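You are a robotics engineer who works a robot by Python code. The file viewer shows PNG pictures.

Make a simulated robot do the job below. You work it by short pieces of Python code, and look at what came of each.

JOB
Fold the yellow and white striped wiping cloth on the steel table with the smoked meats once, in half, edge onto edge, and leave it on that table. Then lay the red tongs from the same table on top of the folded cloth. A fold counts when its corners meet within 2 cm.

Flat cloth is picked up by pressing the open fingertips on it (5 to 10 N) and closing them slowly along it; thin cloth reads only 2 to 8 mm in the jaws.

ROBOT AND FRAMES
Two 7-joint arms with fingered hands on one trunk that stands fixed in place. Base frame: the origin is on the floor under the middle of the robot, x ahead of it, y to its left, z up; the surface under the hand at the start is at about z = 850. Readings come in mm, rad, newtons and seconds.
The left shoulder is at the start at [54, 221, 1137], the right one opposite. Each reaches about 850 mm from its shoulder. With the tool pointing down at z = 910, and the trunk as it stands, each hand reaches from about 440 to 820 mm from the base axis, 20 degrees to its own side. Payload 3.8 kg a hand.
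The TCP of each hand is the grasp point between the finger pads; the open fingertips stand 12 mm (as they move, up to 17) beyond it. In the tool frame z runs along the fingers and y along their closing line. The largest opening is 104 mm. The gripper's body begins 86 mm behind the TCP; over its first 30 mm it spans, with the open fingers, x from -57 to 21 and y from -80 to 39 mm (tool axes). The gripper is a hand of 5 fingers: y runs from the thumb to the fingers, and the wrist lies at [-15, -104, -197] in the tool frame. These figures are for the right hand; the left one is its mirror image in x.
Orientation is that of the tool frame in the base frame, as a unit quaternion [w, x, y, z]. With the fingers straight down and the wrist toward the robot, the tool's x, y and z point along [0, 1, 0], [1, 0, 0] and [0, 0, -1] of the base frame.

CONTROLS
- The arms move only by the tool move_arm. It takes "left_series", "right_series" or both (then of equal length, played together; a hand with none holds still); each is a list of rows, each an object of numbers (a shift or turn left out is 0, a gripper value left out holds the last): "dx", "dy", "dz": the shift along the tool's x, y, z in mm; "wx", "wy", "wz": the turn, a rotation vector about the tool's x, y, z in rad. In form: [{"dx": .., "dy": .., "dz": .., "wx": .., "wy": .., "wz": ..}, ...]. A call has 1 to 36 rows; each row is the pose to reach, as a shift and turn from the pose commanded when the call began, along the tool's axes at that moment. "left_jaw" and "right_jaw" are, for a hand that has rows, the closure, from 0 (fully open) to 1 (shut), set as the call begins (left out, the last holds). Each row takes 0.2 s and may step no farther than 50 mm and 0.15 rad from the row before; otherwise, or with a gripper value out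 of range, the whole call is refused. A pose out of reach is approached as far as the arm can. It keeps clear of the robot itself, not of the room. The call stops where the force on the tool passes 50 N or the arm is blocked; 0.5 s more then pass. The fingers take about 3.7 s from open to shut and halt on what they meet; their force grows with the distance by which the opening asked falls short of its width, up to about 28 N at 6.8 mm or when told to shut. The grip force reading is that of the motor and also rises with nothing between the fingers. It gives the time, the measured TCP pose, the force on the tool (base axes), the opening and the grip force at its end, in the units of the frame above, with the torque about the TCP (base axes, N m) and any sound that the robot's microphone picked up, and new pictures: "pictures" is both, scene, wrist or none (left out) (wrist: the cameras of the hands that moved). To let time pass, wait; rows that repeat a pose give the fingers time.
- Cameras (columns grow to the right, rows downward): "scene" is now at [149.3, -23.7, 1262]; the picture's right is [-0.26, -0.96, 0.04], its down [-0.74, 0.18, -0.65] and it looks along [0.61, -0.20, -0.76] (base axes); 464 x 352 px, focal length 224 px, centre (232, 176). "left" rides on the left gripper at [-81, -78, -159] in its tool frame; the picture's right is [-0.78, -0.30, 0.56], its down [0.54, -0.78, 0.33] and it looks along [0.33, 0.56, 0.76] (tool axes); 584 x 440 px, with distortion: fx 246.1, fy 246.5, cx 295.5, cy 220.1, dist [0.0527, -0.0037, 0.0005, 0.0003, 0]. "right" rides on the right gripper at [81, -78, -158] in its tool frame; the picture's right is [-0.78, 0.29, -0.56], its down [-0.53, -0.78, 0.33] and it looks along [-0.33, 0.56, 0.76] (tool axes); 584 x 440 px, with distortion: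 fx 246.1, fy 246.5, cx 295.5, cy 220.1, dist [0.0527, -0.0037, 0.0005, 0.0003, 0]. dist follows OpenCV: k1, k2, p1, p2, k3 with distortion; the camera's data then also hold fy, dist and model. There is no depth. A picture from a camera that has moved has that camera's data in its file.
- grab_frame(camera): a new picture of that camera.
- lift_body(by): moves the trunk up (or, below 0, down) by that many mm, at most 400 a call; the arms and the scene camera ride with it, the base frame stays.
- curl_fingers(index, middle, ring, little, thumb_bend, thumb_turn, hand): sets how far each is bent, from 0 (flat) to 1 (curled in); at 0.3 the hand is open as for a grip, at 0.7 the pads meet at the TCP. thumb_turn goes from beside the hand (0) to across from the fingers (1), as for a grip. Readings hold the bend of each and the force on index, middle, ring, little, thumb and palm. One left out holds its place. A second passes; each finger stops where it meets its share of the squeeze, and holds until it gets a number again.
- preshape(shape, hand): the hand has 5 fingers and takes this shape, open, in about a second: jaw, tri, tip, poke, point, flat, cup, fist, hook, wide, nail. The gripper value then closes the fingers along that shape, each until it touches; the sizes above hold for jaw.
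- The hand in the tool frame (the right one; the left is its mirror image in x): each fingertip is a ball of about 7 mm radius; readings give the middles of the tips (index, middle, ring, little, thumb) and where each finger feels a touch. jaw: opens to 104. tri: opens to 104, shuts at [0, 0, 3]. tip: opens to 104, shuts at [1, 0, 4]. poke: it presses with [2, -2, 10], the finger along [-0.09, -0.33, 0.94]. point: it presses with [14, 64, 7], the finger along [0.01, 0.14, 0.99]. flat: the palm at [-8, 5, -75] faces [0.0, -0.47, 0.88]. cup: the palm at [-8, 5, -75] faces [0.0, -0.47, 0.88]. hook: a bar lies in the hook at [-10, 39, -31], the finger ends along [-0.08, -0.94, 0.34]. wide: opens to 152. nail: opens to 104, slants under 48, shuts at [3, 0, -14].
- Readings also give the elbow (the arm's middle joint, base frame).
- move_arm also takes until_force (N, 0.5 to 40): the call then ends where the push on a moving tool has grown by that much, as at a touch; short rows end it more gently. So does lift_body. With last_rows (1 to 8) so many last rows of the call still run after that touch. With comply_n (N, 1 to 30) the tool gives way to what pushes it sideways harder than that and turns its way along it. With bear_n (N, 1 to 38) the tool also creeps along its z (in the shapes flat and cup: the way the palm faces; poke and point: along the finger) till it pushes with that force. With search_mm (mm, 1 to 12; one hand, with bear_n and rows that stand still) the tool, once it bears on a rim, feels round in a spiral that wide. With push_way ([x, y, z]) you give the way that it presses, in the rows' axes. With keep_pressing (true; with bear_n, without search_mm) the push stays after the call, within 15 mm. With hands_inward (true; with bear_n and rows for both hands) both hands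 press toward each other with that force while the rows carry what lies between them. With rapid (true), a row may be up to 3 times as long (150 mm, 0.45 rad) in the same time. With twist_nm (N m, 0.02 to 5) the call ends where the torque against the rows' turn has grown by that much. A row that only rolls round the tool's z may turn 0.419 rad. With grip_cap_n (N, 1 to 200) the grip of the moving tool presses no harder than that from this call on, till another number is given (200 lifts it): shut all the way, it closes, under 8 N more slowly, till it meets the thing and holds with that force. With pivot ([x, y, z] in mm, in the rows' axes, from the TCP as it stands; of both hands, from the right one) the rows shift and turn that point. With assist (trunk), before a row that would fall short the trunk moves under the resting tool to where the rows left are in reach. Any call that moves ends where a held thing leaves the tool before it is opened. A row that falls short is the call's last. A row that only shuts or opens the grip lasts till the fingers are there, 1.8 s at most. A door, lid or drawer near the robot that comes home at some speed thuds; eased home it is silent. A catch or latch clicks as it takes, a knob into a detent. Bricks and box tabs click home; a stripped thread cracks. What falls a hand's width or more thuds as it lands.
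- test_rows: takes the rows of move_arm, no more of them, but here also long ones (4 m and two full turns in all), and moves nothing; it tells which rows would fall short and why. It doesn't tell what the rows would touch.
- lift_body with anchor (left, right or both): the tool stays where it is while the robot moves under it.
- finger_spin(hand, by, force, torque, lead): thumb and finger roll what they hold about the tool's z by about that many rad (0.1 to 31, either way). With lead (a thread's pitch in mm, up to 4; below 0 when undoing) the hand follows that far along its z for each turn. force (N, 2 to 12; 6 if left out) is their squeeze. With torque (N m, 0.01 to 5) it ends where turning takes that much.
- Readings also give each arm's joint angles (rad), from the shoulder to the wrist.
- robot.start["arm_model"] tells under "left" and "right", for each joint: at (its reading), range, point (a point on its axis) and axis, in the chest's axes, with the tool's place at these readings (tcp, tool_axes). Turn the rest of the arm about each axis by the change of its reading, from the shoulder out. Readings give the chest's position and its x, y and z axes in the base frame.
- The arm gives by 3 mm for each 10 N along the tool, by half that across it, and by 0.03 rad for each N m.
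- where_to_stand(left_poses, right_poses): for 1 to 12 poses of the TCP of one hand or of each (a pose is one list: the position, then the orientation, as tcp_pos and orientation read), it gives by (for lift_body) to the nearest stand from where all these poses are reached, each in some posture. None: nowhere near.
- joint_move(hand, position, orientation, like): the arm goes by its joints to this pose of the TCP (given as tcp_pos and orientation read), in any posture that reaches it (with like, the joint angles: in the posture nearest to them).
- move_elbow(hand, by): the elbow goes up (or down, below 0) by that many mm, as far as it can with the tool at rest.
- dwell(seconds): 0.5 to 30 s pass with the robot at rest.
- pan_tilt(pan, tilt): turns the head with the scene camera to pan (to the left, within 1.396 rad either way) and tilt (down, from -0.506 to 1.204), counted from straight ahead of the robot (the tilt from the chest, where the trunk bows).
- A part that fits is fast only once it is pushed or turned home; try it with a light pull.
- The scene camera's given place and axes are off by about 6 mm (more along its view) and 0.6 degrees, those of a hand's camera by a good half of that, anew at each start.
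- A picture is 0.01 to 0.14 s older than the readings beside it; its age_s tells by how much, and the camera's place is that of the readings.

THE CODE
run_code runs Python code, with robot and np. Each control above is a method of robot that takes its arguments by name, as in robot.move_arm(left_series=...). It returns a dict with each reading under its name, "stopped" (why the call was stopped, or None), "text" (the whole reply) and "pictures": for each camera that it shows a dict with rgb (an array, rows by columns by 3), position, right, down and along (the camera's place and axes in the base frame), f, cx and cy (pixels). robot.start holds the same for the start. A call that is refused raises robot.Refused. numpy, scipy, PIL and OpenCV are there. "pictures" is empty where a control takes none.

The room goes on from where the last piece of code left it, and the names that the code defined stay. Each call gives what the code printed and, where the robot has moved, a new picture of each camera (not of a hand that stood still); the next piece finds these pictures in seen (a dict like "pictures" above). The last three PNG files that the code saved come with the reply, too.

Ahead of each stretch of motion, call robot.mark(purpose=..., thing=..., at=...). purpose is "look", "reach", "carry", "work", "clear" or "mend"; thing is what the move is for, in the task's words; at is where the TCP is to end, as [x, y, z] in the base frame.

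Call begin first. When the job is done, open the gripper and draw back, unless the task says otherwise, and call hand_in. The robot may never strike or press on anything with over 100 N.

Request:
begin()

```text
The code runs in /workdir/runs/start0.
t: 0.0
left_tcp_pos: [564.7, -33.4, 1052.3]
left_orientation: [0.0, 0.707, 0.707, -0.001]
left_ft_force: [1.1, 0.0, 1.1]
left_wrist_torque: [0.04, -0.01, 0.02]
left_gripper_width: 103.5
left_grasp_force: 0.0
left_shape: jaw
left_bend: [0.3, 0.3, 0.3, 0.3, 0.3, 0.97]
left_finger forces: [0.1, 0.0, 0.2, 0.0, 0.0, 0.0]
left_fingertips: [[-6.2, 57.9, 3.9], [11.2, 59.2, 3.3], [28.5, 60.0, 0.4], [43.5, 57.7, -18.9], [0.1, -59.0, 1.7]]
left_joint angles: [1.428, 0.103, -0.88, 1.543, 0.559, -1.864, 0.923]
left_elbow: [337.0, 229.1, 1070.4]
right_tcp_pos: [341.7, -488.0, 1099.5]
right_orientation: [-0.001, 0.707, 0.707, 0.0]
right_ft_force: [-0.6, 1.0, -0.2]
right_wrist_torque: [0.0, 0.0, -0.02]
right_gripper_width: 103.6
right_grasp_force: 0.1
right_shape: jaw
right_bend: [0.3, 0.3, 0.3, 0.3, 0.3, 0.97]
right_finger forces: [0.0, 0.0, 0.1, 0.1, 0.1, 0.0]
right_fingertips: [[6.8, 57.9, 2.9], [-11.1, 59.0, 3.6], [-28.1, 58.8, -0.3], [-42.8, 57.3, -19.8], [-0.2, -59.5, 1.7]]
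right_joint angles: [0.112, 1.068, 1.009, 2.054, 1.328, -1.963, 0.049]
right_elbow: [65.2, -492.3, 1018.8]
trunk travel left (down, up): [-216.0, 241.0]
chest position: [14.1, 0.1, 1143.5]
chest axes: [[0.9884, -0.0004, -0.1521], [0.0004, 1.0, 0.0001], [0.1521, -0.0002, 0.9884]]
head pan, tilt: [-0.269, 0.721]
at 0 s; pictures: scene, right, left
```

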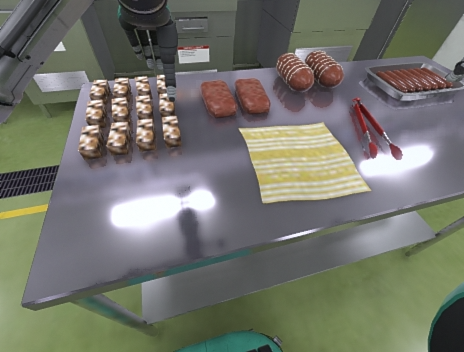

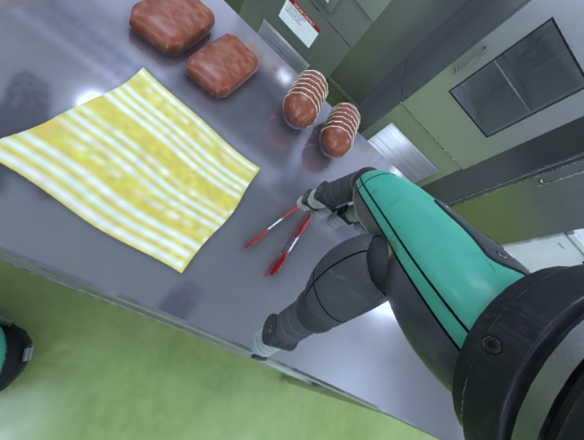

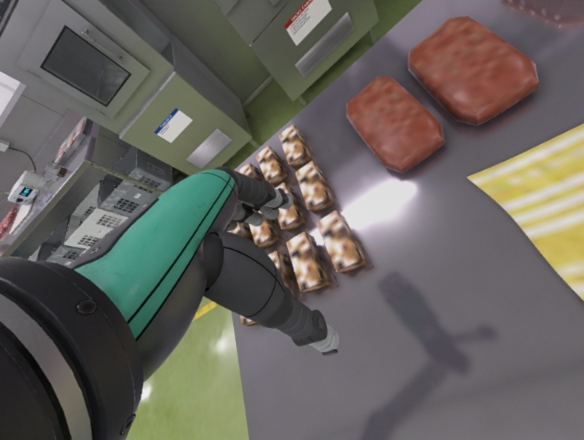

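```python
import cv2, json
from PIL import Image
S=robot.start
print(S.keys())
for k,p in S['pictures'].items():
    print(k,{a:b for a,b in p.items() if a!='rgb'})
print(S['arm_model'])
def save(p,name,s=2,box=None):
    im=Image.fromarray(p['rgb'] if isinstance(p,dict) else p)
    if box: im=im.crop(box)
    im.resize((int(im.width*s),int(im.height*s)),Image.BICUBIC).save(name)
save(S['pictures']['scene'],'s.png',5,(220,70,440,220))
save(S['pictures']['right'],'r.png',3,(0,40,360,300))
```

```text
dict_keys(['stopped', 'text', 't', 'left_tcp_pos', 'left_orientation', 'left_ft_force', 'left_wrist_torque', 'left_gripper_width', 'left_grasp_force', 'left_shape', 'left_bend', 'left_finger forces', 'left_fingertips', 'left_joint angles', 'left_elbow', 'right_tcp_pos', 'right_orientation', 'right_ft_force', 'right_wrist_torque', 'right_gripper_width', 'right_grasp_force', 'right_shape', 'right_bend', 'right_finger forces', 'right_fingertips', 'right_joint angles', 'right_elbow', 'trunk travel left (down, up)', 'chest position', 'chest axes', 'head pan, tilt', 'pictures', 'arm_model'])
scene {'position': array([ 149.3,  -23.7, 1262. ]), 'right': array([-0.2631, -0.9639,  0.0403]), 'down': array([-0.7434,  0.1759, -0.6453]), 'along': array([ 0.6149, -0.1997, -0.7629]), 'f': 224.3, 'cx': 232.0, 'cy': 176.0, 'age_s': 0.1}
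right {'position': array([ 263.1, -406. , 1258.4]), 'right': array([ 0.2946, -0.7753,  0.5587]), 'down': array([-0.7779, -0.5341, -0.3309]), 'along': array([ 0.555 , -0.3371, -0.7605]), 'f': 246.1, 'cx': 295.5, 'cy': 220.1, 'fy': 246.5, 'dist': array([ 0.0527, -0.0037,  0.0005,  0.0003,  0.    ]), 'model': 'radial', 'age_s': 0.093}
left {'position': array([ 486.7, -114.2, 1210. ]), 'right': array([-0.2972, -0.7752, -0.5574]), 'down': array([-0.7767,  0.5358, -0.331 ]), 'along': array([ 0.5552,  0.3346, -0.7614]), 'f': 246.1, 'cx': 295.5, 'cy': 220.1, 'fy': 246.5, 'dist': array([ 0.0527, -0.0037,  0.0005,  0.0003,  0.    ]), 'model': 'radial', 'age_s': 0.077}
{'left': {'at': [1.42838, 0.1028, -0.88034, 1.54287, 0.55851, -1.86349, 0.92345], 'range': [[-1.15192, 2.96706], [-0.40143, 2.56563], [-2.56563, 2.56563], [0.03491, 2.51327], [-2.86234, 2.86234], [-2.00713, 2.00713], [-3.00197, 3.00197]], 'point': [[39.7, 152.2, 0.2], [39.7, 221.2, 0.2], [126.0, 230.2, -12.2], [332.2, 228.5, -22.6], [381.8, 152.0, 37.2], [425.5, -18.3, 174.4], [464.9, -18.3, 136.0]], 'axis': [[0.0, -1.0, 0.0001], [0.1417, 0.0001, 0.9899], [-0.9847, -0.1026, 0.1409], [-0.0445, -0.6336, -0.7724], [-0.196, 0.7637, -0.6151], [-0.5569, -0.603, -0.5712], [-0.7162, 0.0004, 0.6979]], 'slides': [False, False, False, False, False, False, False], 'tcp': [558.7, -33.4, -4.7], 'tool_axes': [[0.0004, 1.0, -0.0002], [0.9884, -0.0003, 0.152], [0.152, -0.0002, -0.9884]]}, 'right': {'at': [0.11222, 1.06797, 1.00897, 2.05338, 1.32907, -1.96384, 0.04887], 'range': [[-1.15192, 2.96706], [-0.40143, 2.56563], [-2.56563, 2.56563], [0.03491, 2.51327], [-2.86234, 2.86234], [-2.00713, 2.00713], [-3.00197, 3.00197]], 'point': [[39.7, -151.9, 0.2], [39.7, -221.0, 0.3], [44.4, -297.7, -41.7], [68.7, -488.9, -116.0], [115.1, -512.7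, -20.2], [197.6, -502.5, 186.7], [237.0, -502.6, 148.3]], 'axis': [[0.0, -1.0, 0.0001], [-0.9937, 0.0, -0.1122], [0.0541, -0.8763, -0.4787], [-0.8933, -0.2566, 0.3689], [0.3701, 0.0455, 0.9279], [0.0336, -0.9988, 0.0356], [0.7158, -0.0008, -0.6983]], 'slides': [False, False, False, False, False, False, False], 'tcp': [330.7, -487.7, 7.6], 'tool_axes': [[0.0005, 1.0, -0.0006], [0.9885, -0.0004, 0.1515], [0.1515, -0.0007, -0.9885]]}}
at 0 s; pictures: s.png, r.png
```

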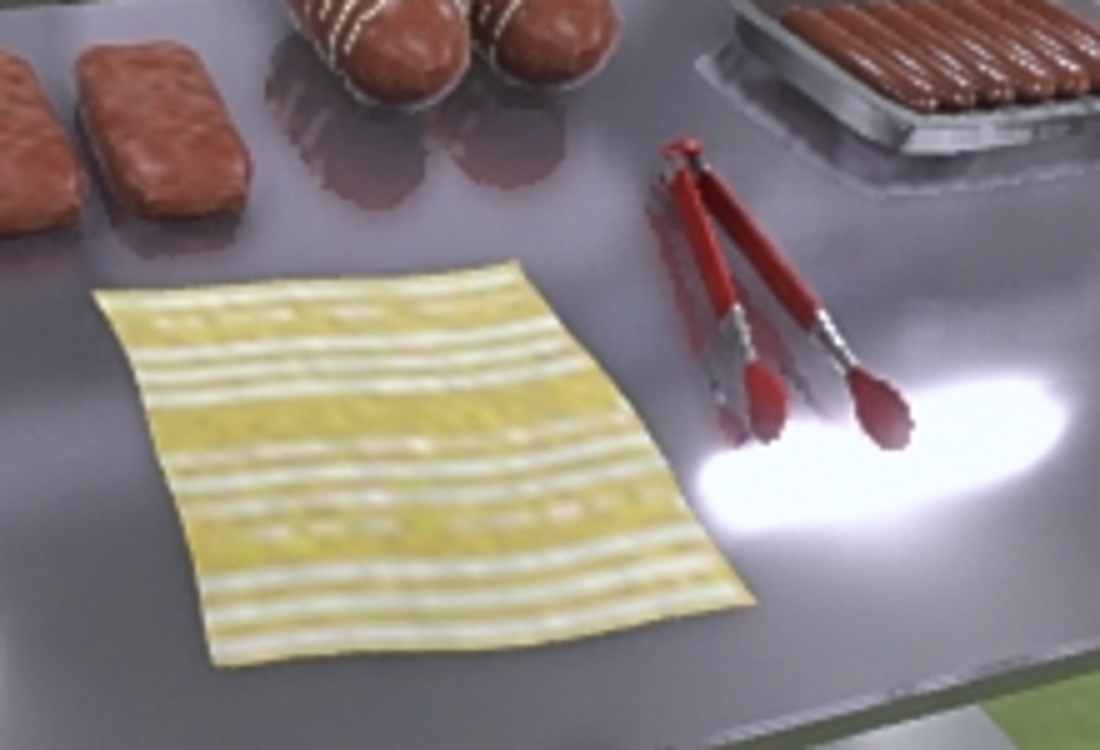

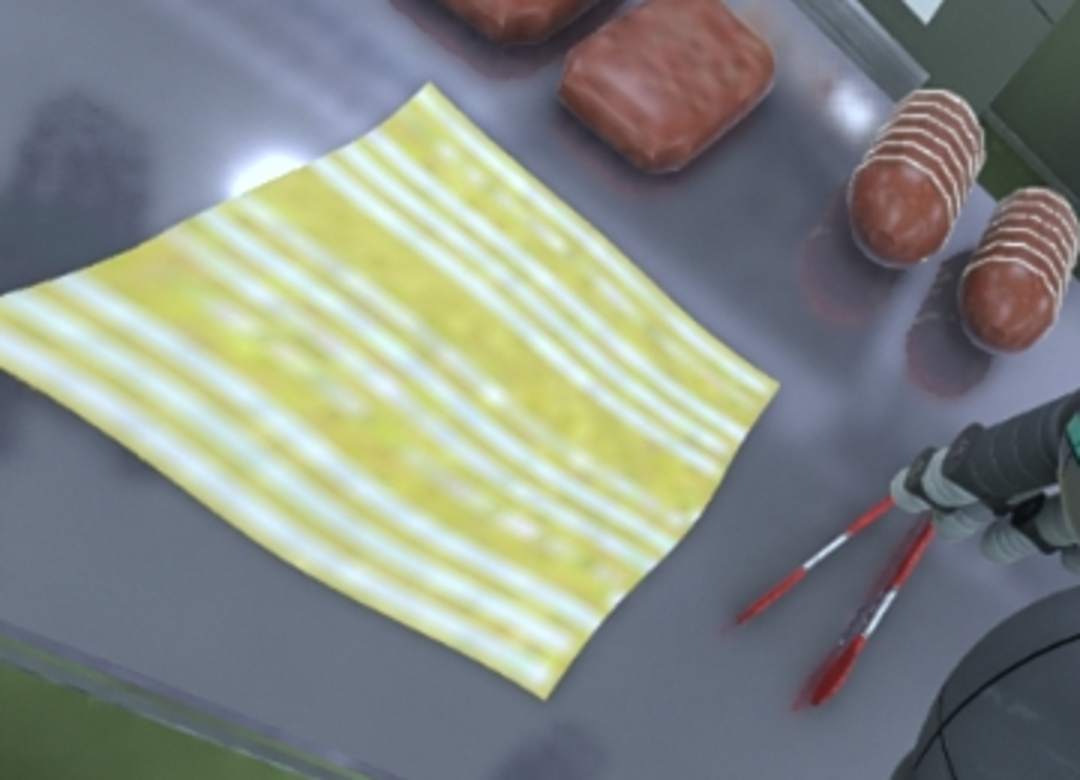

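```python
from scipy.spatial.transform import Rotation as Rot
np.set_printoptions(precision=1,suppress=True)
def Kof(p): return np.array([[p['f'],0,p['cx']],[0,p.get('fy',p['f']),p['cy']],[0,0,1.]]), np.array(p.get('dist',np.zeros(5)),float)
def ray(p,u,v):
    K,d=Kof(p)
    x,y=cv2.undistortPoints(np.array([[[u,v]]],float),K,d)[0,0]
    r=x*p['right']+y*p['down']+p['along']
    return np.array(p['position']),r/np.linalg.norm(r)
def onz(p,u,v,z=850):
    o,r=ray(p,u,v); return o+r*(z-o[2])/r[2]
def proj(p,P):
    K,d=Kof(p); P=np.atleast_2d(np.array(P,float))-p['position']
    C=P@np.array([p['right'],p['down'],p['along']]).T
    return cv2.projectPoints(C,np.zeros(3),np.zeros(3),K,d)[0][:,0]
def tri(*obs):
    A=np.zeros((3,3));b=np.zeros(3);R=[]
    for p,u,v in obs:
        o,r=ray(p,u,v);M=np.eye(3)-np.outer(r,r);A+=M;b+=M@o;R.append((o,M))
    X=np.linalg.solve(A,b)
    return X,[round(float(np.linalg.norm(M@(X-o))),1) for o,M in R]
sc,rc,lc=[S['pictures'][k] for k in('scene','right','left')]
s=lambda x,y:(220+x/5,70+y/5)
r=lambda x,y:(x/3,40+y/3)
cs={'FL':s(93,291),'FR':s(517,260),'NR':s(757,603),'NL':s(215,667)}
cr={'FL':r(429,82),'FR':r(779,385),'NR':r(545,700)}
for k in cs:
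    print(k,onz(sc,*cs[k]), onz(rc,*cr[k]) if k in cr else '', tri((sc,*cs[k]),(rc,*cr[k])) if k in cr else '')
print(onz(lc,467.5,178), tri((lc,467.5,178),(rc,*cr['FL']),(sc,*cs['FL'])))
print('tongs',tri((sc,*s(768,442)),(rc,*r(738,623))),tri((sc,*s(897,448)),(rc,*r(815,705))))
print(tri((sc,*s(732,312)),(rc,*r(848,534))),tri((sc,*s(815,318)),(rc,*r(893,590))))
print(onz(sc,*s(682,148),865))
for uv in [(22,304),(464,192),(250,250),(82,84),(420,57)]: print(uv,onz(sc,*uv))
save(lc,'l.png',3,(340,0,584,320))
```

```text
FL [ 654.6 -199.   850. ] [ 647.7 -202.3  850. ] (array([ 653.4, -199.7,  847.7]), [2.6, 2.6])
FR [ 627.9 -466.2  850. ] [ 620.1 -465.6  850. ] (array([ 624. , -465.2,  849.7]), [2.9, 2.9])
NR [ 362.2 -439.6  850. ] [ 358.9 -442.4  850. ] (array([ 361.3, -442.1,  847.7]), [2.0, 2.0])
NL [ 389.6 -177.2  850. ]  
[ 646.5 -208.   850. ] (array([ 646.5, -202.5,  853.6]), [4.8, 1.9, 6.1])
tongs (array([ 448.3, -513. ,  852.9]), [2.7, 2.7]) (array([ 427.8, -579.2,  853.2]), [3.1, 3.1])
(array([ 540.6, -553.3,  861.2]), [1.5, 1.5]) (array([ 524.9, -600.4,  860. ]), [2.5, 2.5])
[ 699.9 -629.2  865. ]
(22, 304) [303.3 259.4 850. ]
(464, 192) [ 304.9 -659.6  850. ]
(250, 250) [ 296.9 -116.5  850. ]
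(82, 84) [1008.9  268.7  850. ]
(420, 57) [  989.5 -1196.5   850. ]
at 0 s; pictures: l.png
```

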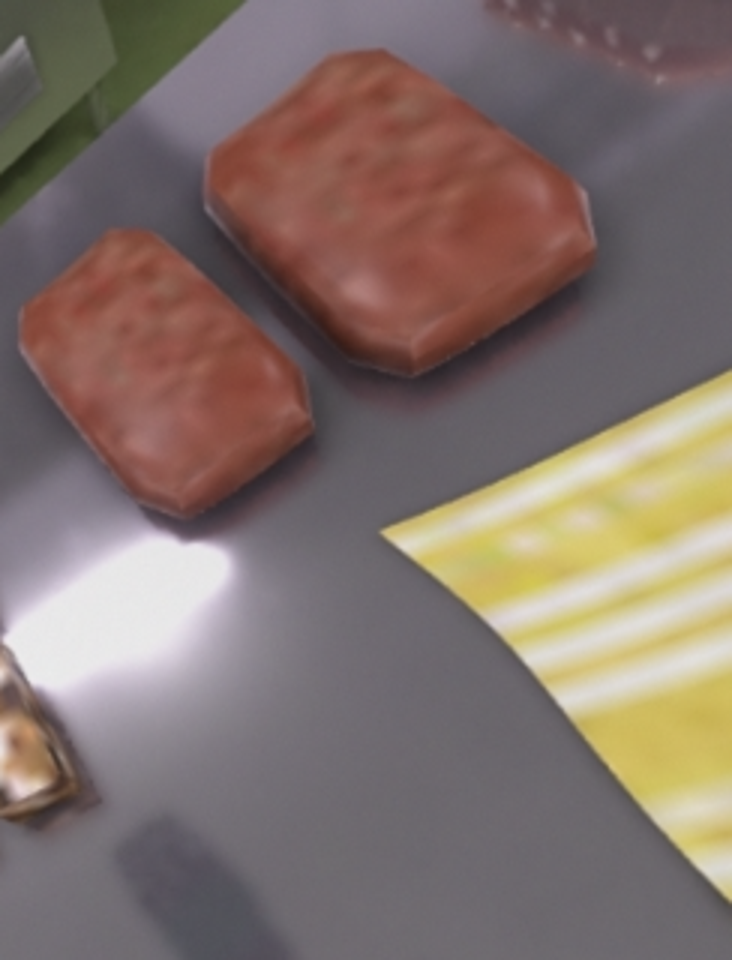

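```python
def avg(cam,n=4):
    ps=[robot.grab_frame(camera=cam)['pictures'][cam] for _ in range(n)]
    p=dict(ps[-1]); p['rgb']=np.mean([q['rgb'] for q in ps],0).round().astype(np.uint8); return p
def top(p,x0,x1,y0,y1,z=851,s=2,grid=50):
    xs=x1-np.arange(int((x1-x0)*s))/s; ys=y1-np.arange(int((y1-y0)*s))/s
    X,Y=np.meshgrid(xs,ys,indexing='ij')
    P=np.stack([X,Y,np.full_like(X,z)],-1)-p['position']
    C=P@np.array([p['right'],p['down'],p['along']]).T
    K,d=Kof(p); zz=np.maximum(C[...,2],1e-3); x=C[...,0]/zz; y=C[...,1]/zz; r2=x*x+y*y
    k=1+d[0]*r2+d[1]*r2*r2
    u=K[0,0]*(x*k+2*d[2]*x*y+d[3]*(r2+2*x*x))+K[0,2]-.5; v=K[1,1]*(y*k+d[2]*(r2+2*y*y)+2*d[3]*x*y)+K[1,2]-.5
    u[r2>5]=-99
    im=cv2.remap(p['rgb'],u.astype('f4'),v.astype('f4'),cv2.INTER_CUBIC)
    if grid:
        ov=im.copy()
        for gx in range(int(np.ceil(x0/grid))*grid,int(x1)+1,grid):
            rr=int((x1-gx)*s); cv2.line(ov,(0,rr),(im.shape[1],rr),(0,255,255),1); cv2.putText(im,str(gx),(2,rr-2),0,.45,(255,0,0),1);cv2.putText(ov,str(gx),(2,rr-2),0,.45,(255,0,0),1)
        for gy in range(int(np.ceil(y0/grid))*grid,int(y1)+1,grid):
            cc=int((y1-gy)*s); cv2.line(ov,(cc,0),(cc,im.shape[0]),(0,255,255),1); cv2.putText(im,str(gy),(cc+2,12),0,.45,(255,0,0),1);cv2.putText(ov,str(gy),(cc+2,12),0,.45,(255,0,0),1)
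        im=cv2.addWeighted(im,.7,ov,.3,0)
    return im
sc,rc,lc=avg('scene'),avg('right'),avg('left')
save(top(sc,280,880,-760,-100,s=1.6),'ts.png',1)
save(top(rc,320,720,-660,-140,s=2.4),'tr.png',1)
def Rt(yaw=0,pitch=0,roll=0):
    R0=np.array([[0,1,0],[1,0,0],[0,0,-1.]]).T
    return Rot.from_euler('z',yaw,degrees=True).as_matrix()@Rot.from_euler('y',pitch,degrees=True).as_matrix()@Rot.from_euler('x',roll,degrees=True).as_matrix()@R0
def quat(R):
    q=Rot.from_matrix(R).as_quat(); return [float(q[3]),*map(float,q[:3])]
def pose(p,R): return [*map(float,p),*quat(R)]
for nm,kw in {
 'L -6':dict(left_poses=[pose([410,-200,860],Rt(-6)),pose([630,-220,865],Rt(-6))]),
 'L -30':dict(left_poses=[pose([410,-200,860],Rt(-30)),pose([630,-220,865],Rt(-30))]),
 'L -50':dict(left_poses=[pose([410,-200,860],Rt(-50)),pose([630,-220,865],Rt(-50))]),
 'R -6':dict(right_poses=[pose([388,-425,860],Rt(-6)),pose([605,-445,865],Rt(-6))]),
 'R 39':dict(right_poses=[pose([388,-425,860],Rt(39)),pose([605,-445,865],Rt(39))]),
 'T 72':dict(right_poses=[pose([570,-588,864],Rt(72))]),
 'T -108':dict(right_poses=[pose([570,-588,864],Rt(-108))]),
 }.items():
    print(nm,robot.where_to_stand(**kw)['text'])
```

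```text
L -6 by: -200.0
L -30 by: -200.0
L -50 by: -200.0
R -6 by: -100.0
R 39 by: -200.0
T 72 by: None
T -108 by: -200.0
at 0 s; pictures: scene, ts.png, tr.png
```

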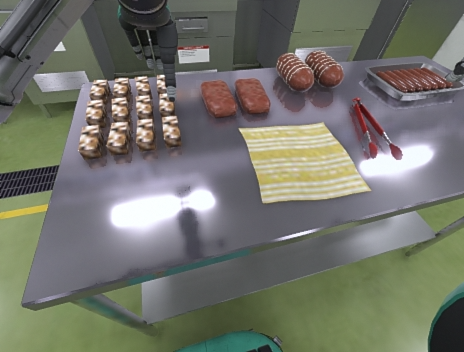

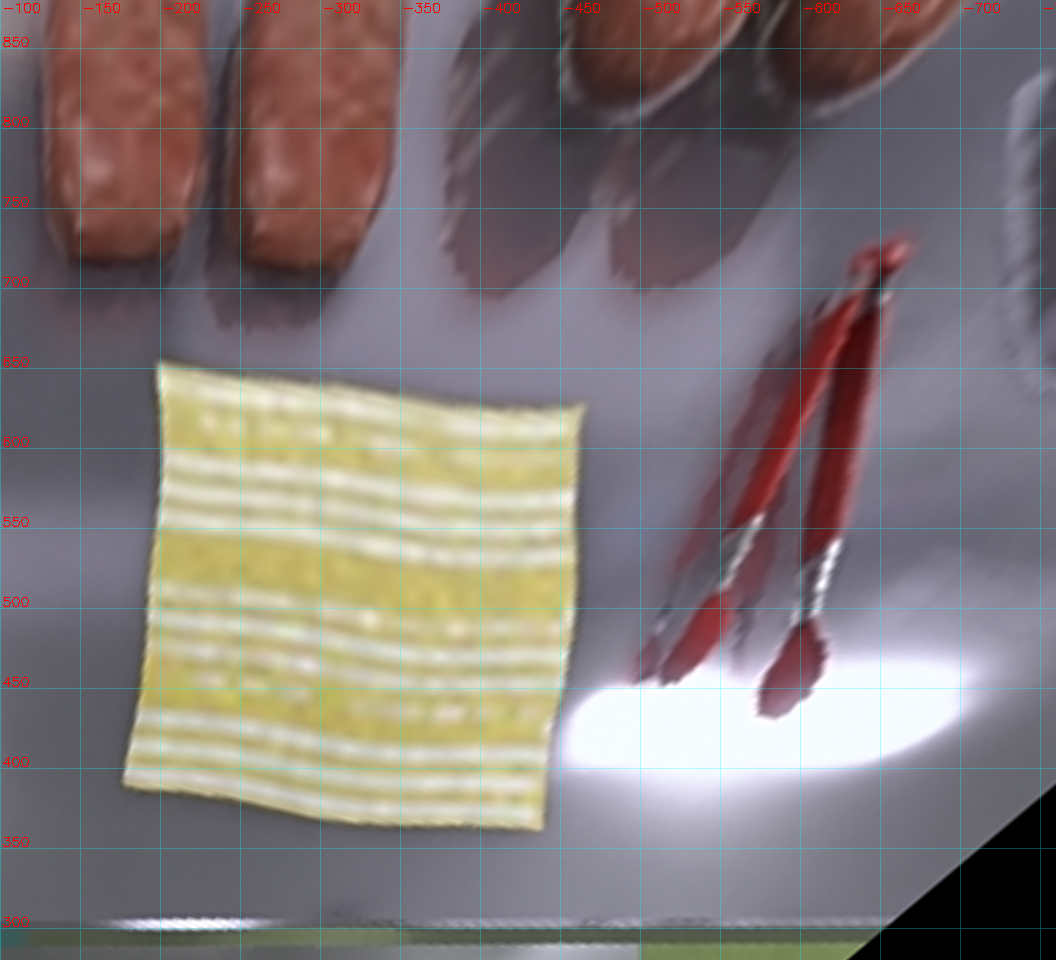

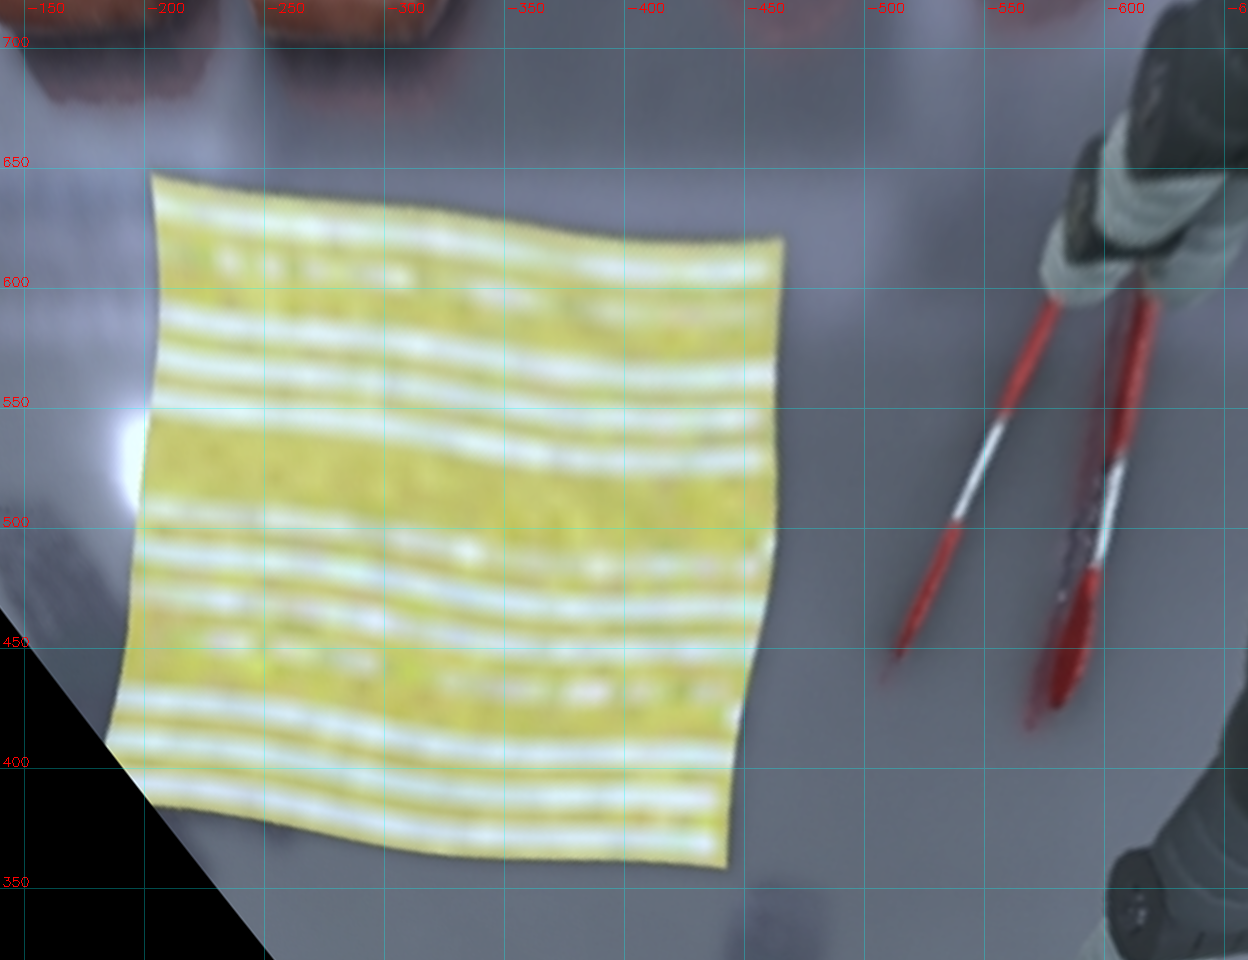

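```python
from scipy.optimize import least_squares
AM=S['arm_model']
def fk(h,q,ch):
    m=AM[h]; R=np.eye(3); t=np.zeros(3); pts=[]
    for i in range(7):
        p=np.array(m['point'][i]); a=np.array(m['axis'][i]); a=a/np.linalg.norm(a)
        pts.append(R@p+t)
        Ri=Rot.from_rotvec(a*(q[i]-m['at'][i])).as_matrix()
        t=R@(p-Ri@p)+t; R=R@Ri
    C=np.array(ch[1]).T; c=np.array(ch[0])
    return C@(R@np.array(m['tcp'])+t)+c, C@R@np.array(m['tool_axes']).T, np.array(pts)@C.T+c
def ik(h,p,R,ch,q0):
    rg=np.array(AM[h]['range']); q0=np.clip(q0,rg[:,0]+.03,rg[:,1]-.03)
    def f(q):
        P,Rr,_=fk(h,q,ch); return np.r_[P-p,300*Rot.from_matrix(R.T@Rr).as_rotvec(),.5*(q-q0)]
    o=least_squares(f,q0,bounds=(rg[:,0]+.02,rg[:,1]-.02),max_nfev=60); return o.x,np.linalg.norm(o.fun[:6])
ch0=(np.array(S['chest position']),np.array(S['chest axes']))
for h in('left','right'):
    P,R,pts=fk(h,S[h+'_joint angles'],ch0); print(h,P,R.round(2).tolist());print(pts)
def wts(h,*ps): return robot.where_to_stand(**{h+'_poses':[pose(p,R) for p,R in ps]})['text']
for h,p,yaws in [('left',[410,-200,860],(-6,-30,-50)),('left',[630,-220,865],(-6,-30,-50)),('left',[520,-210,980],(-6,-30,-50)),('right',[388,-422,860],(-6,15,39)),('right',[605,-445,865],(-6,15,39)),('right',[520,-220,860],(-96,84)),('right',[500,-445,860],(-96,84)),('right',[570,-588,864],(-108,))]:
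    for y in yaws:
        out=[]
        for dz in(0,-100,-150,-200):
            q,e=ik(h,np.array(p),Rt(y),(ch0[0]+[0,0,dz],ch0[1]),np.array(S[h+'_joint angles'])); out.append(round(e))
        print(h,p,y,wts(h,(p,Rt(y))),out,q.round(2).tolist())
```

```text
left [ 565.5  -33.4 1053.7] [[0.0, 1.0, -0.0], [1.0, -0.0, 0.0], [0.0, -0.0, -1.0]]
[[  53.4  152.3 1137.7]
 [  53.5  221.3 1137.7]
 [ 136.9  230.3 1112.3]
 [ 339.1  228.5 1070.6]
 [ 397.2  152.  1122.1]
 [ 461.3  -18.3 1251.1]
 [ 494.3  -18.3 1207.1]]
right [ 342.1 -487.8 1100.7] [[0.0, 1.0, 0.0], [1.0, -0.0, -0.0], [-0.0, 0.0, -1.0]]
[[  53.3 -151.8 1137.6]
 [  53.3 -220.9 1137.7]
 [  51.5 -297.6 1095.5]
 [  64.1 -488.8 1018.4]
 [ 124.6 -512.6 1106. ]
 [ 237.6 -502.3 1297.9]
 [ 270.7 -502.5 1254. ]]
left [410, -200, 860] -6 by: 0.0 [0, 0, 0, 0] [1.62, -0.24, -1.15, 1.55, 0.75, -1.96, 1.35]
left [410, -200, 860] -30 by: 0.0 [0, 0, 0, 0] [1.43, -0.21, -1.0, 1.65, 0.67, -1.84, 0.88]
left [410, -200, 860] -50 by: 0.0 [0, 0, 0, 0] [1.4, -0.15, -0.95, 1.66, 0.82, -1.71, 0.54]
left [630, -220, 865] -6 by: -200.0 [22, 19, 21, 27] [1.97, -0.38, -1.57, 0.59, 1.27, -1.25, 0.92]
left [630, -220, 865] -30 by: -200.0 [8, 5, 8, 13] [1.97, -0.38, -1.57, 0.48, 1.52, -1.1, 0.39]
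left [630, -220, 865] -50 by: -200.0 [11, 8, 11, 17] [1.95, -0.38, -1.57, 0.37, 1.79, -1.06, -0.11]
left [520, -210, 980] -6 by: 0.0 [0, 0, 0, 0] [2.07, -0.38, -1.13, 0.79, 1.01, -1.68, 0.98]
left [520, -210, 980] -30 by: -100.0 [0, 0, 0, 0] [1.89, -0.33, -0.89, 0.92, 0.9, -1.63, 0.57]
left [520, -210, 980] -50 by: -100.0 [0, 0, 0, 0] [1.83, -0.33, -0.75, 0.89, 0.95, -1.59, 0.18]
right [388, -422, 860] -6 by: 0.0 [0, 0, 0, 0] [0.08, 1.08, 0.78, 2.22, 1.21, -1.8, 0.35]
right [388, -422, 860] 15 by: 0.0 [0, 0, 0, 0] [0.12, 1.06, 0.77, 2.1, 1.41, -1.78, -0.02]
right [388, -422, 860] 39 by: 0.0 [0, 0, 0, 0] [0.23, 1.09, 0.67, 1.94, 1.62, -1.83, -0.41]
right [605, -445, 865] -6 by: -100.0 [0, 0, 0, 0] [-0.73, 2.0, 1.0, 1.38, 1.63, -1.07, 0.31]
right [605, -445, 865] 15 by: -100.0 [0, 0, 0, 0] [-0.79, 2.02, 1.03, 1.23, 1.95, -1.07, -0.24]
right [605, -445, 865] 39 by: -200.0 [0, 0, 0, 0] [-0.92, 2.13, 1.12, 0.94, 2.26, -1.26, -0.84]
right [520, -220, 860] -96 by: 0.0 [6, 0, 0, 0] [2.32, 0.52, -2.05, 1.53, 1.7, -1.99, 2.46]
right [520, -220, 860] 84 by: 0.0 [0, 0, 0, 0] [1.2, 0.58, -0.3, 1.49, 1.48, -1.99, -0.79]
right [500, -445, 860] -96 by: 0.0 [0, 0, 0, 0] [-0.67, 2.11, 0.94, 1.61, 1.35, -1.92, 2.03]
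right [500, -445, 860] 84 by: -200.0 [0, 0, 0, 0] [1.5, 1.06, -0.75, 1.01, 1.82, -1.99, -1.35]
right [570, -588, 864] -108 by: -200.0 [0, 0, 0, 0] [-0.94, 2.44, 0.81, 0.62, 1.48, -1.68, 1.63]
at 0 s; pictures: scene
```

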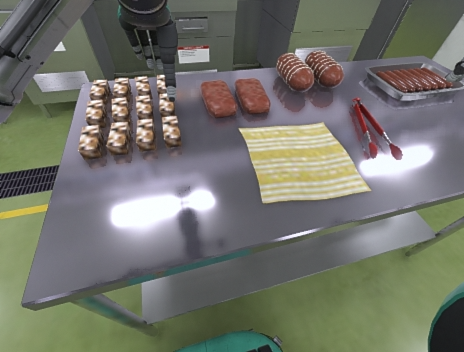

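```python
rc=avg('right',8); lc=avg('left',8); sc=avg('scene',8)
def yel(im):
    f=im.astype(float); return (f[...,0]+f[...,1])/2
def edges(p,s=2):
    x0,x1,y0,y1=320,700,-500,-140
    im=top(p,x0,x1,y0,y1,s=s,grid=0); g=cv2.GaussianBlur(yel(im),(0,0),1.5)
    gx=np.gradient(g,axis=0); gy=np.gradient(g,axis=1); out={}
    def pk(a):
        i=int(np.argmax(a)); lo,hi=max(i-5,0),i+6; w=np.maximum(a[lo:hi]-.3*a[i],0); return (w*np.arange(lo,lo+len(w))).sum()/max(w.sum(),1e-9)
    ys=np.arange(-208,-460,-1.); out['far']=np.array([[x1-(pk(gx[int((x1-662)*s):int((x1-(612 if y<-340 else 624))*s),int((y1-y)*s)])/s+x1-662),y] for y in ys])
    ys=np.arange(-185,-436,-1.); out['near']=np.array([[400-pk(-gx[int((x1-400)*s):int((x1-350)*s),int((y1-y)*s)])/s,y] for y in ys])
    xs=np.arange(395,642,1.); out['left']=np.array([[x,-170-pk(gy[int((x1-x)*s),int((y1+170)*s):int((y1+218)*s)])/s] for x in xs])
    xs=np.arange(365,616,1.); out['right']=np.array([[x,-430-pk(-gy[int((x1-x)*s),int((y1+430)*s):int((y1+475)*s)])/s] for x in xs])
    return out
Er,Es,El=edges(rc),edges(sc),edges(lc)
im=np.full((1000,1200,3),255,np.uint8)
for i,k in enumerate(['far','near','left','right']):
    for E,c in((Er,(255,0,0)),(Es,(0,0,255)),(El,(0,160,0))):
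        e=E[k]
        if i<2: a=-e[:,1]-170; b=e[:,0]-([650,390][i]-0.1*(a-[30,10][i]))
        else: a=e[:,0]-355; b=e[:,1]-([-180,-440][i-2]-0.1*(a-[35,5][i-2]))
        for u,v in zip(a,b):
            if abs(v)<12: cv2.circle(im,(int(u*4),int(125+250*i-v*10)),1,c,-1)
    cv2.putText(im,k,(5,20+250*i),0,.6,(0,0,0),1)
for u in range(0,300,20): cv2.line(im,(u*4,0),(u*4,1000),(220,220,220),1); cv2.putText(im,str(u),(u*4,995),0,.4,(0,0,0),1)
save(im,'e.png',1)
for y in(-215,-230,-245,-320,-400,-415,-430):
    print(y,[np.array([E[k][np.abs(E[k][:,1]-y)<4,0].mean() for k in('far','near')]) for E in(Er,Es)])
```

```text
-215 [array([644.4, 383.7]), array([649.8, 385.7])]
-230 [array([641.6, 381.8]), array([647. , 382.8])]
-245 [array([639.4, 379.3]), array([644. , 381.4])]
-320 [array([632.5, 364.7]), array([637.1, 366.1])]
-400 [array([619.7, 361.8]), array([624.6, 363.9])]
-415 [array([618.8, 361.1]), array([623.6, 363.3])]
-430 [array([618.4, 359.9]), array([623.2, 362.6])]
at 0 s; pictures: e.png
```

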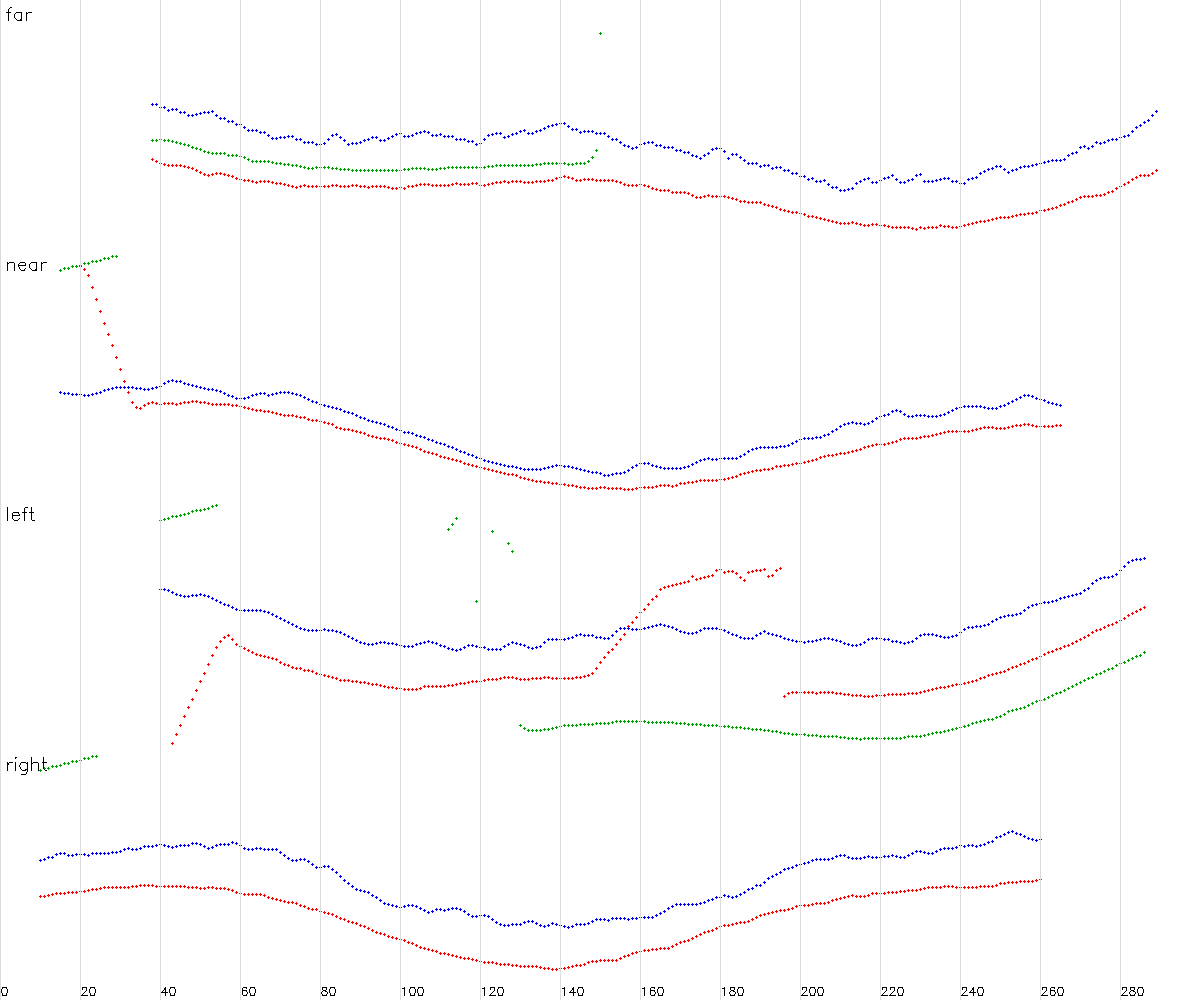

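```python
from scipy.spatial.transform import Slerp
last=dict(S)
def Rq(q): return Rot.from_quat([q[1],q[2],q[3],q[0]]).as_matrix()
def cur(h): return np.array(last[h+'_tcp_pos']),Rq(last[h+'_orientation'])
def rows(base,poses):
    p0,R0=base; out=[]
    for p,R in poses:
        d=R0.T@(np.array(p,float)-p0); w=Rot.from_matrix(R0.T@R).as_rotvec()
        out.append(dict(zip(('dx','dy','dz','wx','wy','wz'),map(float,np.r_[d,w]))))
    return out
YAW=-5.6
ux=np.array([np.cos(np.radians(YAW)),np.sin(np.radians(YAW)),0]); uy=np.array([-ux[1],ux[0],0]); uz=np.array([0,0,1.])
PL=np.array([516.5,-216,850]); PR=np.array([492,-443,850])
print(Rt(0,0,-5)@[15,-104,-197], Rt(0,-30,0)@[15,-104,-197])
for roll in(0,5,10):
    plan=[(0,50,0),(0,15,0),(25,80,-10),(85,125,-20),(30,85,-27),(-40,15,-35),(-80,75,-35)]
    L=[(PL+a*ux+b*uz,Rt(YAW,c,-roll)) for a,b,c in plan]; Rr=[(PR+a*ux+b*uz,Rt(YAW,c,roll)) for a,b,c in plan]
    print(roll,robot.test_rows(left_series=rows(cur('left'),L),right_series=rows(cur('right'),Rr))['text'])
```

```text
[-104.    32.1  194.9] [-188.6   15.   118.6]
0 every row is in reach
left fingertips at the last pose, as now bent (base frame): [[487.0, -219.0, 956.0], [490.0, -202.0, 956.0], [490.0, -185.0, 960.0], [478.0, -169.0, 974.0], [391.0, -203.0, 890.0]]
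right fingertips at the last pose, as now bent (base frame): [[463.0, -434.0, 956.0], [462.0, -451.0, 956.0], [458.0, -468.0, 959.0], [445.0, -482.0, 974.0], [366.0, -431.0, 890.0]]
5 every row is in reach
left fingertips at the last pose, as now bent (base frame): [[486.0, -219.0, 957.0], [490.0, -203.0, 955.0], [491.0, -185.0, 958.0], [480.0, -168.0, 971.0], [391.0, -204.0, 890.0]]
right fingertips at the last pose, as now bent (base frame): [[462.0, -434.0, 957.0], [463.0, -451.0, 955.0], [460.0, -468.0, 957.0], [447.0, -483.0, 971.0], [366.0, -431.0, 890.0]]
10 every row is in reach
left fingertips at the last pose, as now bent (base frame): [[486.0, -219.0, 957.0], [491.0, -203.0, 955.0], [492.0, -186.0, 956.0], [483.0, -167.0, 968.0], [391.0, -204.0, 890.0]]
right fingertips at the last pose, as now bent (base frame): [[462.0, -434.0, 957.0], [464.0, -450.0, 954.0], [461.0, -468.0, 955.0], [449.0, -485.0, 967.0], [366.0, -430.0, 890.0]]
at 0 s; pictures: scene
```

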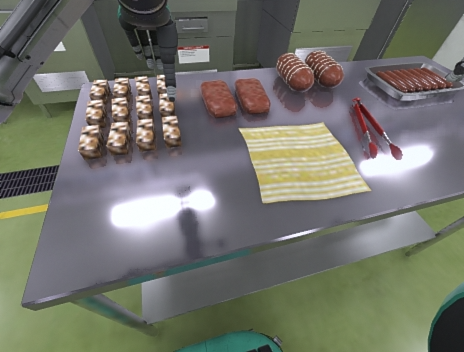

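```python
for roll in(0,5):
  for sh in(10,20,30,45,60,90,150):
    L=[(PL+50*uz,Rt(YAW,0,-roll))]; Rr=[(PR+50*uz+sh*uy,Rt(YAW,0,roll))]
    cl=L[0][0]+L[0][1]@[-81,-78,-159]; c_r=Rr[0][0]+Rr[0][1]@[81,-78,-158]
    print(roll,sh,round((cl-c_r)@uy),robot.test_rows(left_series=rows(cur('left'),L),right_series=rows(cur('right'),Rr))['text'].split('fingertips')[0])
for h,P,sg in(('left',PL,-1),('right',PR,1)):
    q=np.array(S[h+'_joint angles'])
    for a,b,c in plan:
        q,e=ik(h,P+a*ux+b*uz,Rt(YAW,c,5*sg),ch0,q); pts=fk(h,q,ch0)[2]; print(h,(a,b,c),round(e,1),q.round(2).tolist(),pts[3],pts[5])
```

```text
0 10 56 every row is in reach
left 
0 20 46 every row is in reach
left 
0 30 36 every row is in reach
left 
0 45 21 every row is in reach
left 
0 60 6 every row is in reach
left 
0 90 -24 every row is in reach
left 
0 150 -84 every row is in reach
left 
5 10 85 every row is in reach
left 
5 20 75 every row is in reach
left 
5 30 65 every row is in reach
left 
5 45 50 every row is in reach
left 
5 60 35 every row is in reach
left 
5 90 5 every row is in reach
left 
5 150 -55 every row is in reach
left 
left (0, 50, 0) 0.0 [1.24, -0.24, -1.17, 1.25, 0.37, -1.52, 1.15] [ 304.7  126.7 1019.1] [ 415.7 -173.8 1095.2]
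left (0, 15, 0) 0.0 [1.19, -0.22, -1.21, 1.23, 0.34, -1.46, 1.17] [ 298.8  129.2 1005.6] [ 415.7 -173.8 1060.2]
left (25, 80, -10) 0.0 [1.28, -0.22, -1.2, 1.29, 0.26, -1.47, 1.19] [ 310.4  131.8 1027.6] [ 408.4 -173.1 1104.1]
left (85, 125, -20) 0.0 [1.38, -0.25, -1.2, 1.14, 0.19, -1.32, 1.18] [ 317.1  121.8 1055.6] [ 440.1 -176.2 1122.7]
left (30, 85, -27) 0.0 [1.25, -0.14, -1.35, 1.43, -0.01, -1.41, 1.36] [ 310.   151.2 1013.5] [ 368.7 -169.2 1061.5]
left (-40, 15, -35) 0.0 [1.11, -0.08, -1.59, 1.58, -0.3, -1.5, 1.59] [288.5 168.4 970.1] [ 283.2 -160.8  965. ]
left (-80, 75, -35) 0.0 [1.14, -0.09, -1.54, 1.78, -0.26, -1.69, 1.49] [294.8 165.3 980.3] [ 243.4 -156.9 1025. ]
right (0, 50, 0) 0.0 [0.21, 0.82, 0.35, 1.88, 0.89, -1.44, 0.13] [  91.  -442.   948.4] [ 384.9 -464.8 1095.1]
right (0, 15, 0) 0.0 [0.15, 0.78, 0.34, 1.86, 0.86, -1.36, 0.1] [  81.  -433.6  937.4] [ 384.9 -464.8 1060.1]
right (25, 80, -10) 0.0 [0.21, 0.79, 0.39, 1.91, 0.86, -1.32, 0.1] [  92.4 -436.1  942. ] [ 377.7 -464.1 1104. ]
right (85, 125, -20) 0.0 [0.41, 0.78, 0.29, 1.8, 0.82, -1.19, 0.07] [ 131.2 -432.6  949.9] [ 409.4 -467.2 1122.7]
right (30, 85, -27) 0.0 [0.07, 0.58, 0.53, 2.03, 0.82, -1.04, -0.06] [  58.1 -394.2  900.9] [ 338.  -460.2 1061.5]
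right (-40, 15, -35) 0.0 [-0.29, 0.32, 0.66, 2.14, 1.02, -0.72, -0.4] [ -41.5 -329.   881.9] [ 252.5 -451.8  965. ]
right (-80, 75, -35) 0.0 [-0.37, 0.31, 0.83, 2.34, 1.07, -0.86, -0.3] [ -64.5 -329.9  892. ] [ 212.7 -447.9 1025. ]
at 0 s; pictures: scene
```

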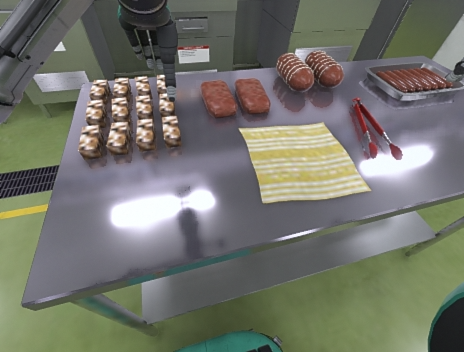

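```python
def ease(t): return t*t*(3-2*t)
def seg(a,b,n,e=ease):
    sl=Slerp([0,1],Rot.from_matrix([a[1],b[1]]))
    return [(np.array(a[0])+(np.array(b[0])-a[0])*e(i/n),sl(e(i/n)).as_matrix()) for i in range(1,n+1)]
cmd={'left':cur('left'),'right':cur('right')}
def go(left=None,right=None,show=True,**kw):
    a={}
    if left is not None: a['left_series']=rows(cmd['left'],left)
    if right is not None: a['right_series']=rows(cmd['right'],right)
    o=robot.move_arm(**a,**kw); last.update(o)
    for h,ps in(('left',left),('right',right)):
        if ps is not None: cmd[h]=cur(h) if (o['stopped'] or 'bear_n' in kw) else ps[-1]
    if show: print(o['text'])
    return o
RL,RR=Rt(YAW,0,-5),Rt(YAW,0,5)
robot.mark(purpose='reach',thing='yellow and white striped wiping cloth',at=[492,-443,865])
o=go(seg(cmd['left'],(PL+50*uz,RL),11),seg(cmd['right'],(PR+50*uz,RR),11),left_jaw=.45,right_jaw=.45)
```

```text
t: 2.8
left_tcp_pos: [518.9, -213.3, 900.7]
left_orientation: [0.028, 0.739, 0.672, -0.031]
left_ft_force: [-0.5, 0.1, -0.1]
left_wrist_torque: [0.01, 0.05, -0.04]
left_gripper_width: 56.8
left_grasp_force: 0.0
left_shape: jaw
left_bend: [0.48, 0.48, 0.48, 0.47, 0.49, 1.0]
left_finger forces: [0.0, 0.0, 0.0, 0.0, 0.0, 0.1]
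left_fingertips: [[-5.6, 34.9, 3.9], [10.8, 35.5, 3.8], [26.6, 36.2, 0.4], [43.3, 38.7, -11.7], [-0.1, -36.3, 2.9]]
left_joint angles: [1.58, -0.155, -1.529, 1.253, 0.799, -1.363, 1.396]
left_elbow: [335.2, 146.6, 1098.5]
right_tcp_pos: [494.2, -443.8, 898.9]
right_orientation: [-0.028, 0.741, 0.67, 0.032]
right_ft_force: [0.0, 0.0, -0.2]
right_wrist_torque: [-0.01, 0.01, -0.02]
right_gripper_width: 56.4
right_grasp_force: 0.0
right_shape: jaw
right_bend: [0.48, 0.48, 0.48, 0.48, 0.49, 1.0]
right_finger forces: [0.1, 0.0, 0.1, 0.0, 0.0, 0.1]
right_fingertips: [[6.3, 34.7, 3.8], [-11.2, 35.7, 4.1], [-26.8, 36.8, 0.1], [-43.2, 37.9, -12.1], [-0.9, -37.3, 3.2]]
right_joint angles: [0.054, 1.087, 0.305, 1.88, 1.066, -1.23, 0.272]
right_elbow: [71.2, -484.3, 1009.1]
left joints allow a turn about the tool's z of: [1.92, -0.524]
right joints allow a turn about the tool's z of: [2.793, -2.967]
trunk travel left (down, up): [-216.0, 241.0]
chest position: [14.3, 0.0, 1142.0]
chest axes: [[0.9882, 0.0, -0.1531], [0.0, 1.0, 0.0001], [0.1531, -0.0001, 0.9882]]
head pan, tilt: [-0.269, 0.721]
at 3 s; pictures: scene, right, left
```

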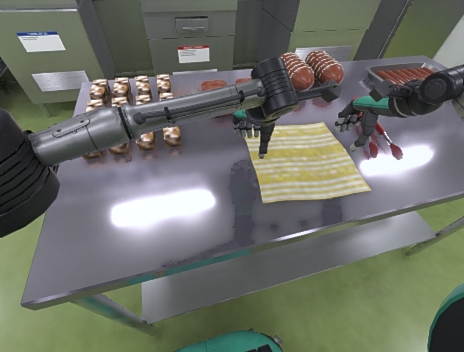

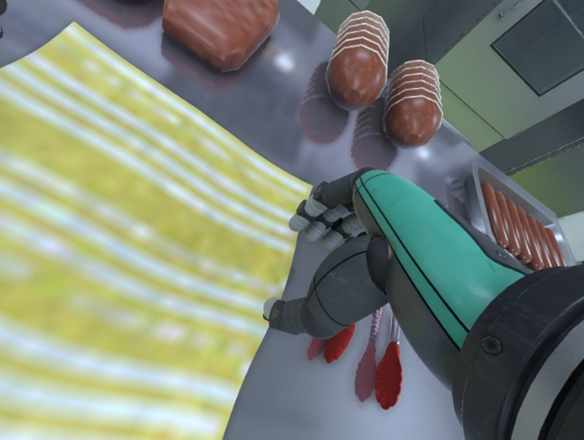

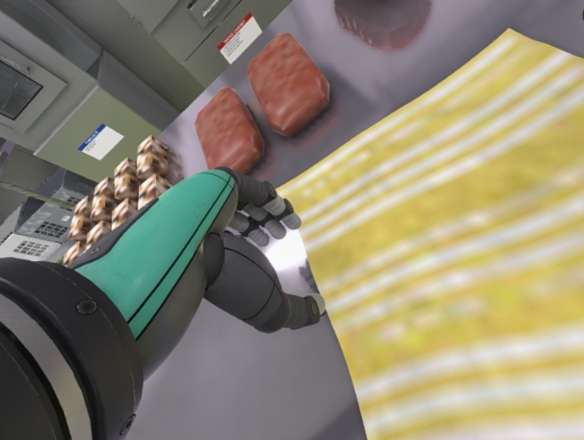

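```python
sc1,rc1,lc1=avg('scene'),avg('right'),avg('left')
g=robot.grab_frame(camera='left'); print({k:g[k] for k in g if 'tcp' in k})
def tips(h):
    p,R=cur(h); return p+np.array(last[h+'_fingertips'])@R.T
print(tips('left'),tips('right'))
save(np.hstack([top(lc1,340,680,-500,-150,s=2),top(rc1,340,680,-500,-150,s=2)]),'t.png',1)
# stripe profiles
def prof(p,y):
    im=top(p,340,680,y-8,y+8,s=2,grid=0).astype(float).mean(1); return (im[:,2]/(im[:,:2].mean(1)+1))[::-1]
from scipy.signal import find_peaks
from scipy.ndimage import gaussian_filter1d as gf
for y in(-230,-430):
    for nm,p in(('sc',sc),('rc',rc),('lc',lc),('rc1',rc1),('lc1',lc1)):
        a=gf(prof(p,y),3); print(y,nm,340.5+find_peaks(a,prominence=.15)[0]/2)
ims=[]
for h,p,box in(('left',lc1,(220,170,370,340)),('right',rc1,(220,170,370,340))):
    im=np.array(Image.fromarray(p['rgb']).crop(box).resize((600,680),Image.BICUBIC))
    for t in tips(h):
        u,v=proj(p,t)[0]; cv2.circle(im,(int((u-box[0])*4),int((v-box[1])*4)),int(4*7*246/np.linalg.norm(t-p['position'])),(255,0,0),1)
    ims.append(im)
save(np.hstack(ims),'f.png',1)
```

```text
{}
[[ 553.1 -222.5  897.3]
 [ 555.2 -206.3  896. ]
 [ 557.4 -190.4  898.1]
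 [ 561.6 -173.   908.7]
 [ 482.7 -210.2  897.8]] [[ 529.4 -440.7  895.7]
 [ 528.6 -458.1  893.9]
 [ 528.1 -474.1  896.6]
 [ 527.5 -491.5  907.3]
 [ 457.  -440.7  895.6]]
-230 sc [392.5 410.5 428.5 473.  491.  553.5]
-230 rc [375.  391.  408.5 426.5 453.  470.5 488.  505.5 550.  567.5 585.5 630.5]
-230 lc [513.  552.  570.  588.  632.5]
-230 rc1 [550.  567.5 586.  631. ]
-230 lc1 [396.5 412.  429.5 455.5 473.  490.5 508.  552.  570.  588.  632.5]
-430 sc [390.5 408.5 452.5 471.  532. ]
-430 rc [369.  387.5 405.5 449.5 467.  484.5 528.  545.5 563.  607. ]
-430 lc []
-430 rc1 [386.5 404.5 431.5 449.  466.5 484.  528.  545.5 563.  589.5 607.5]
-430 lc1 [530.5 548.  565.5 591.5 609.5]
at 3 s; pictures: t.png, f.png
```

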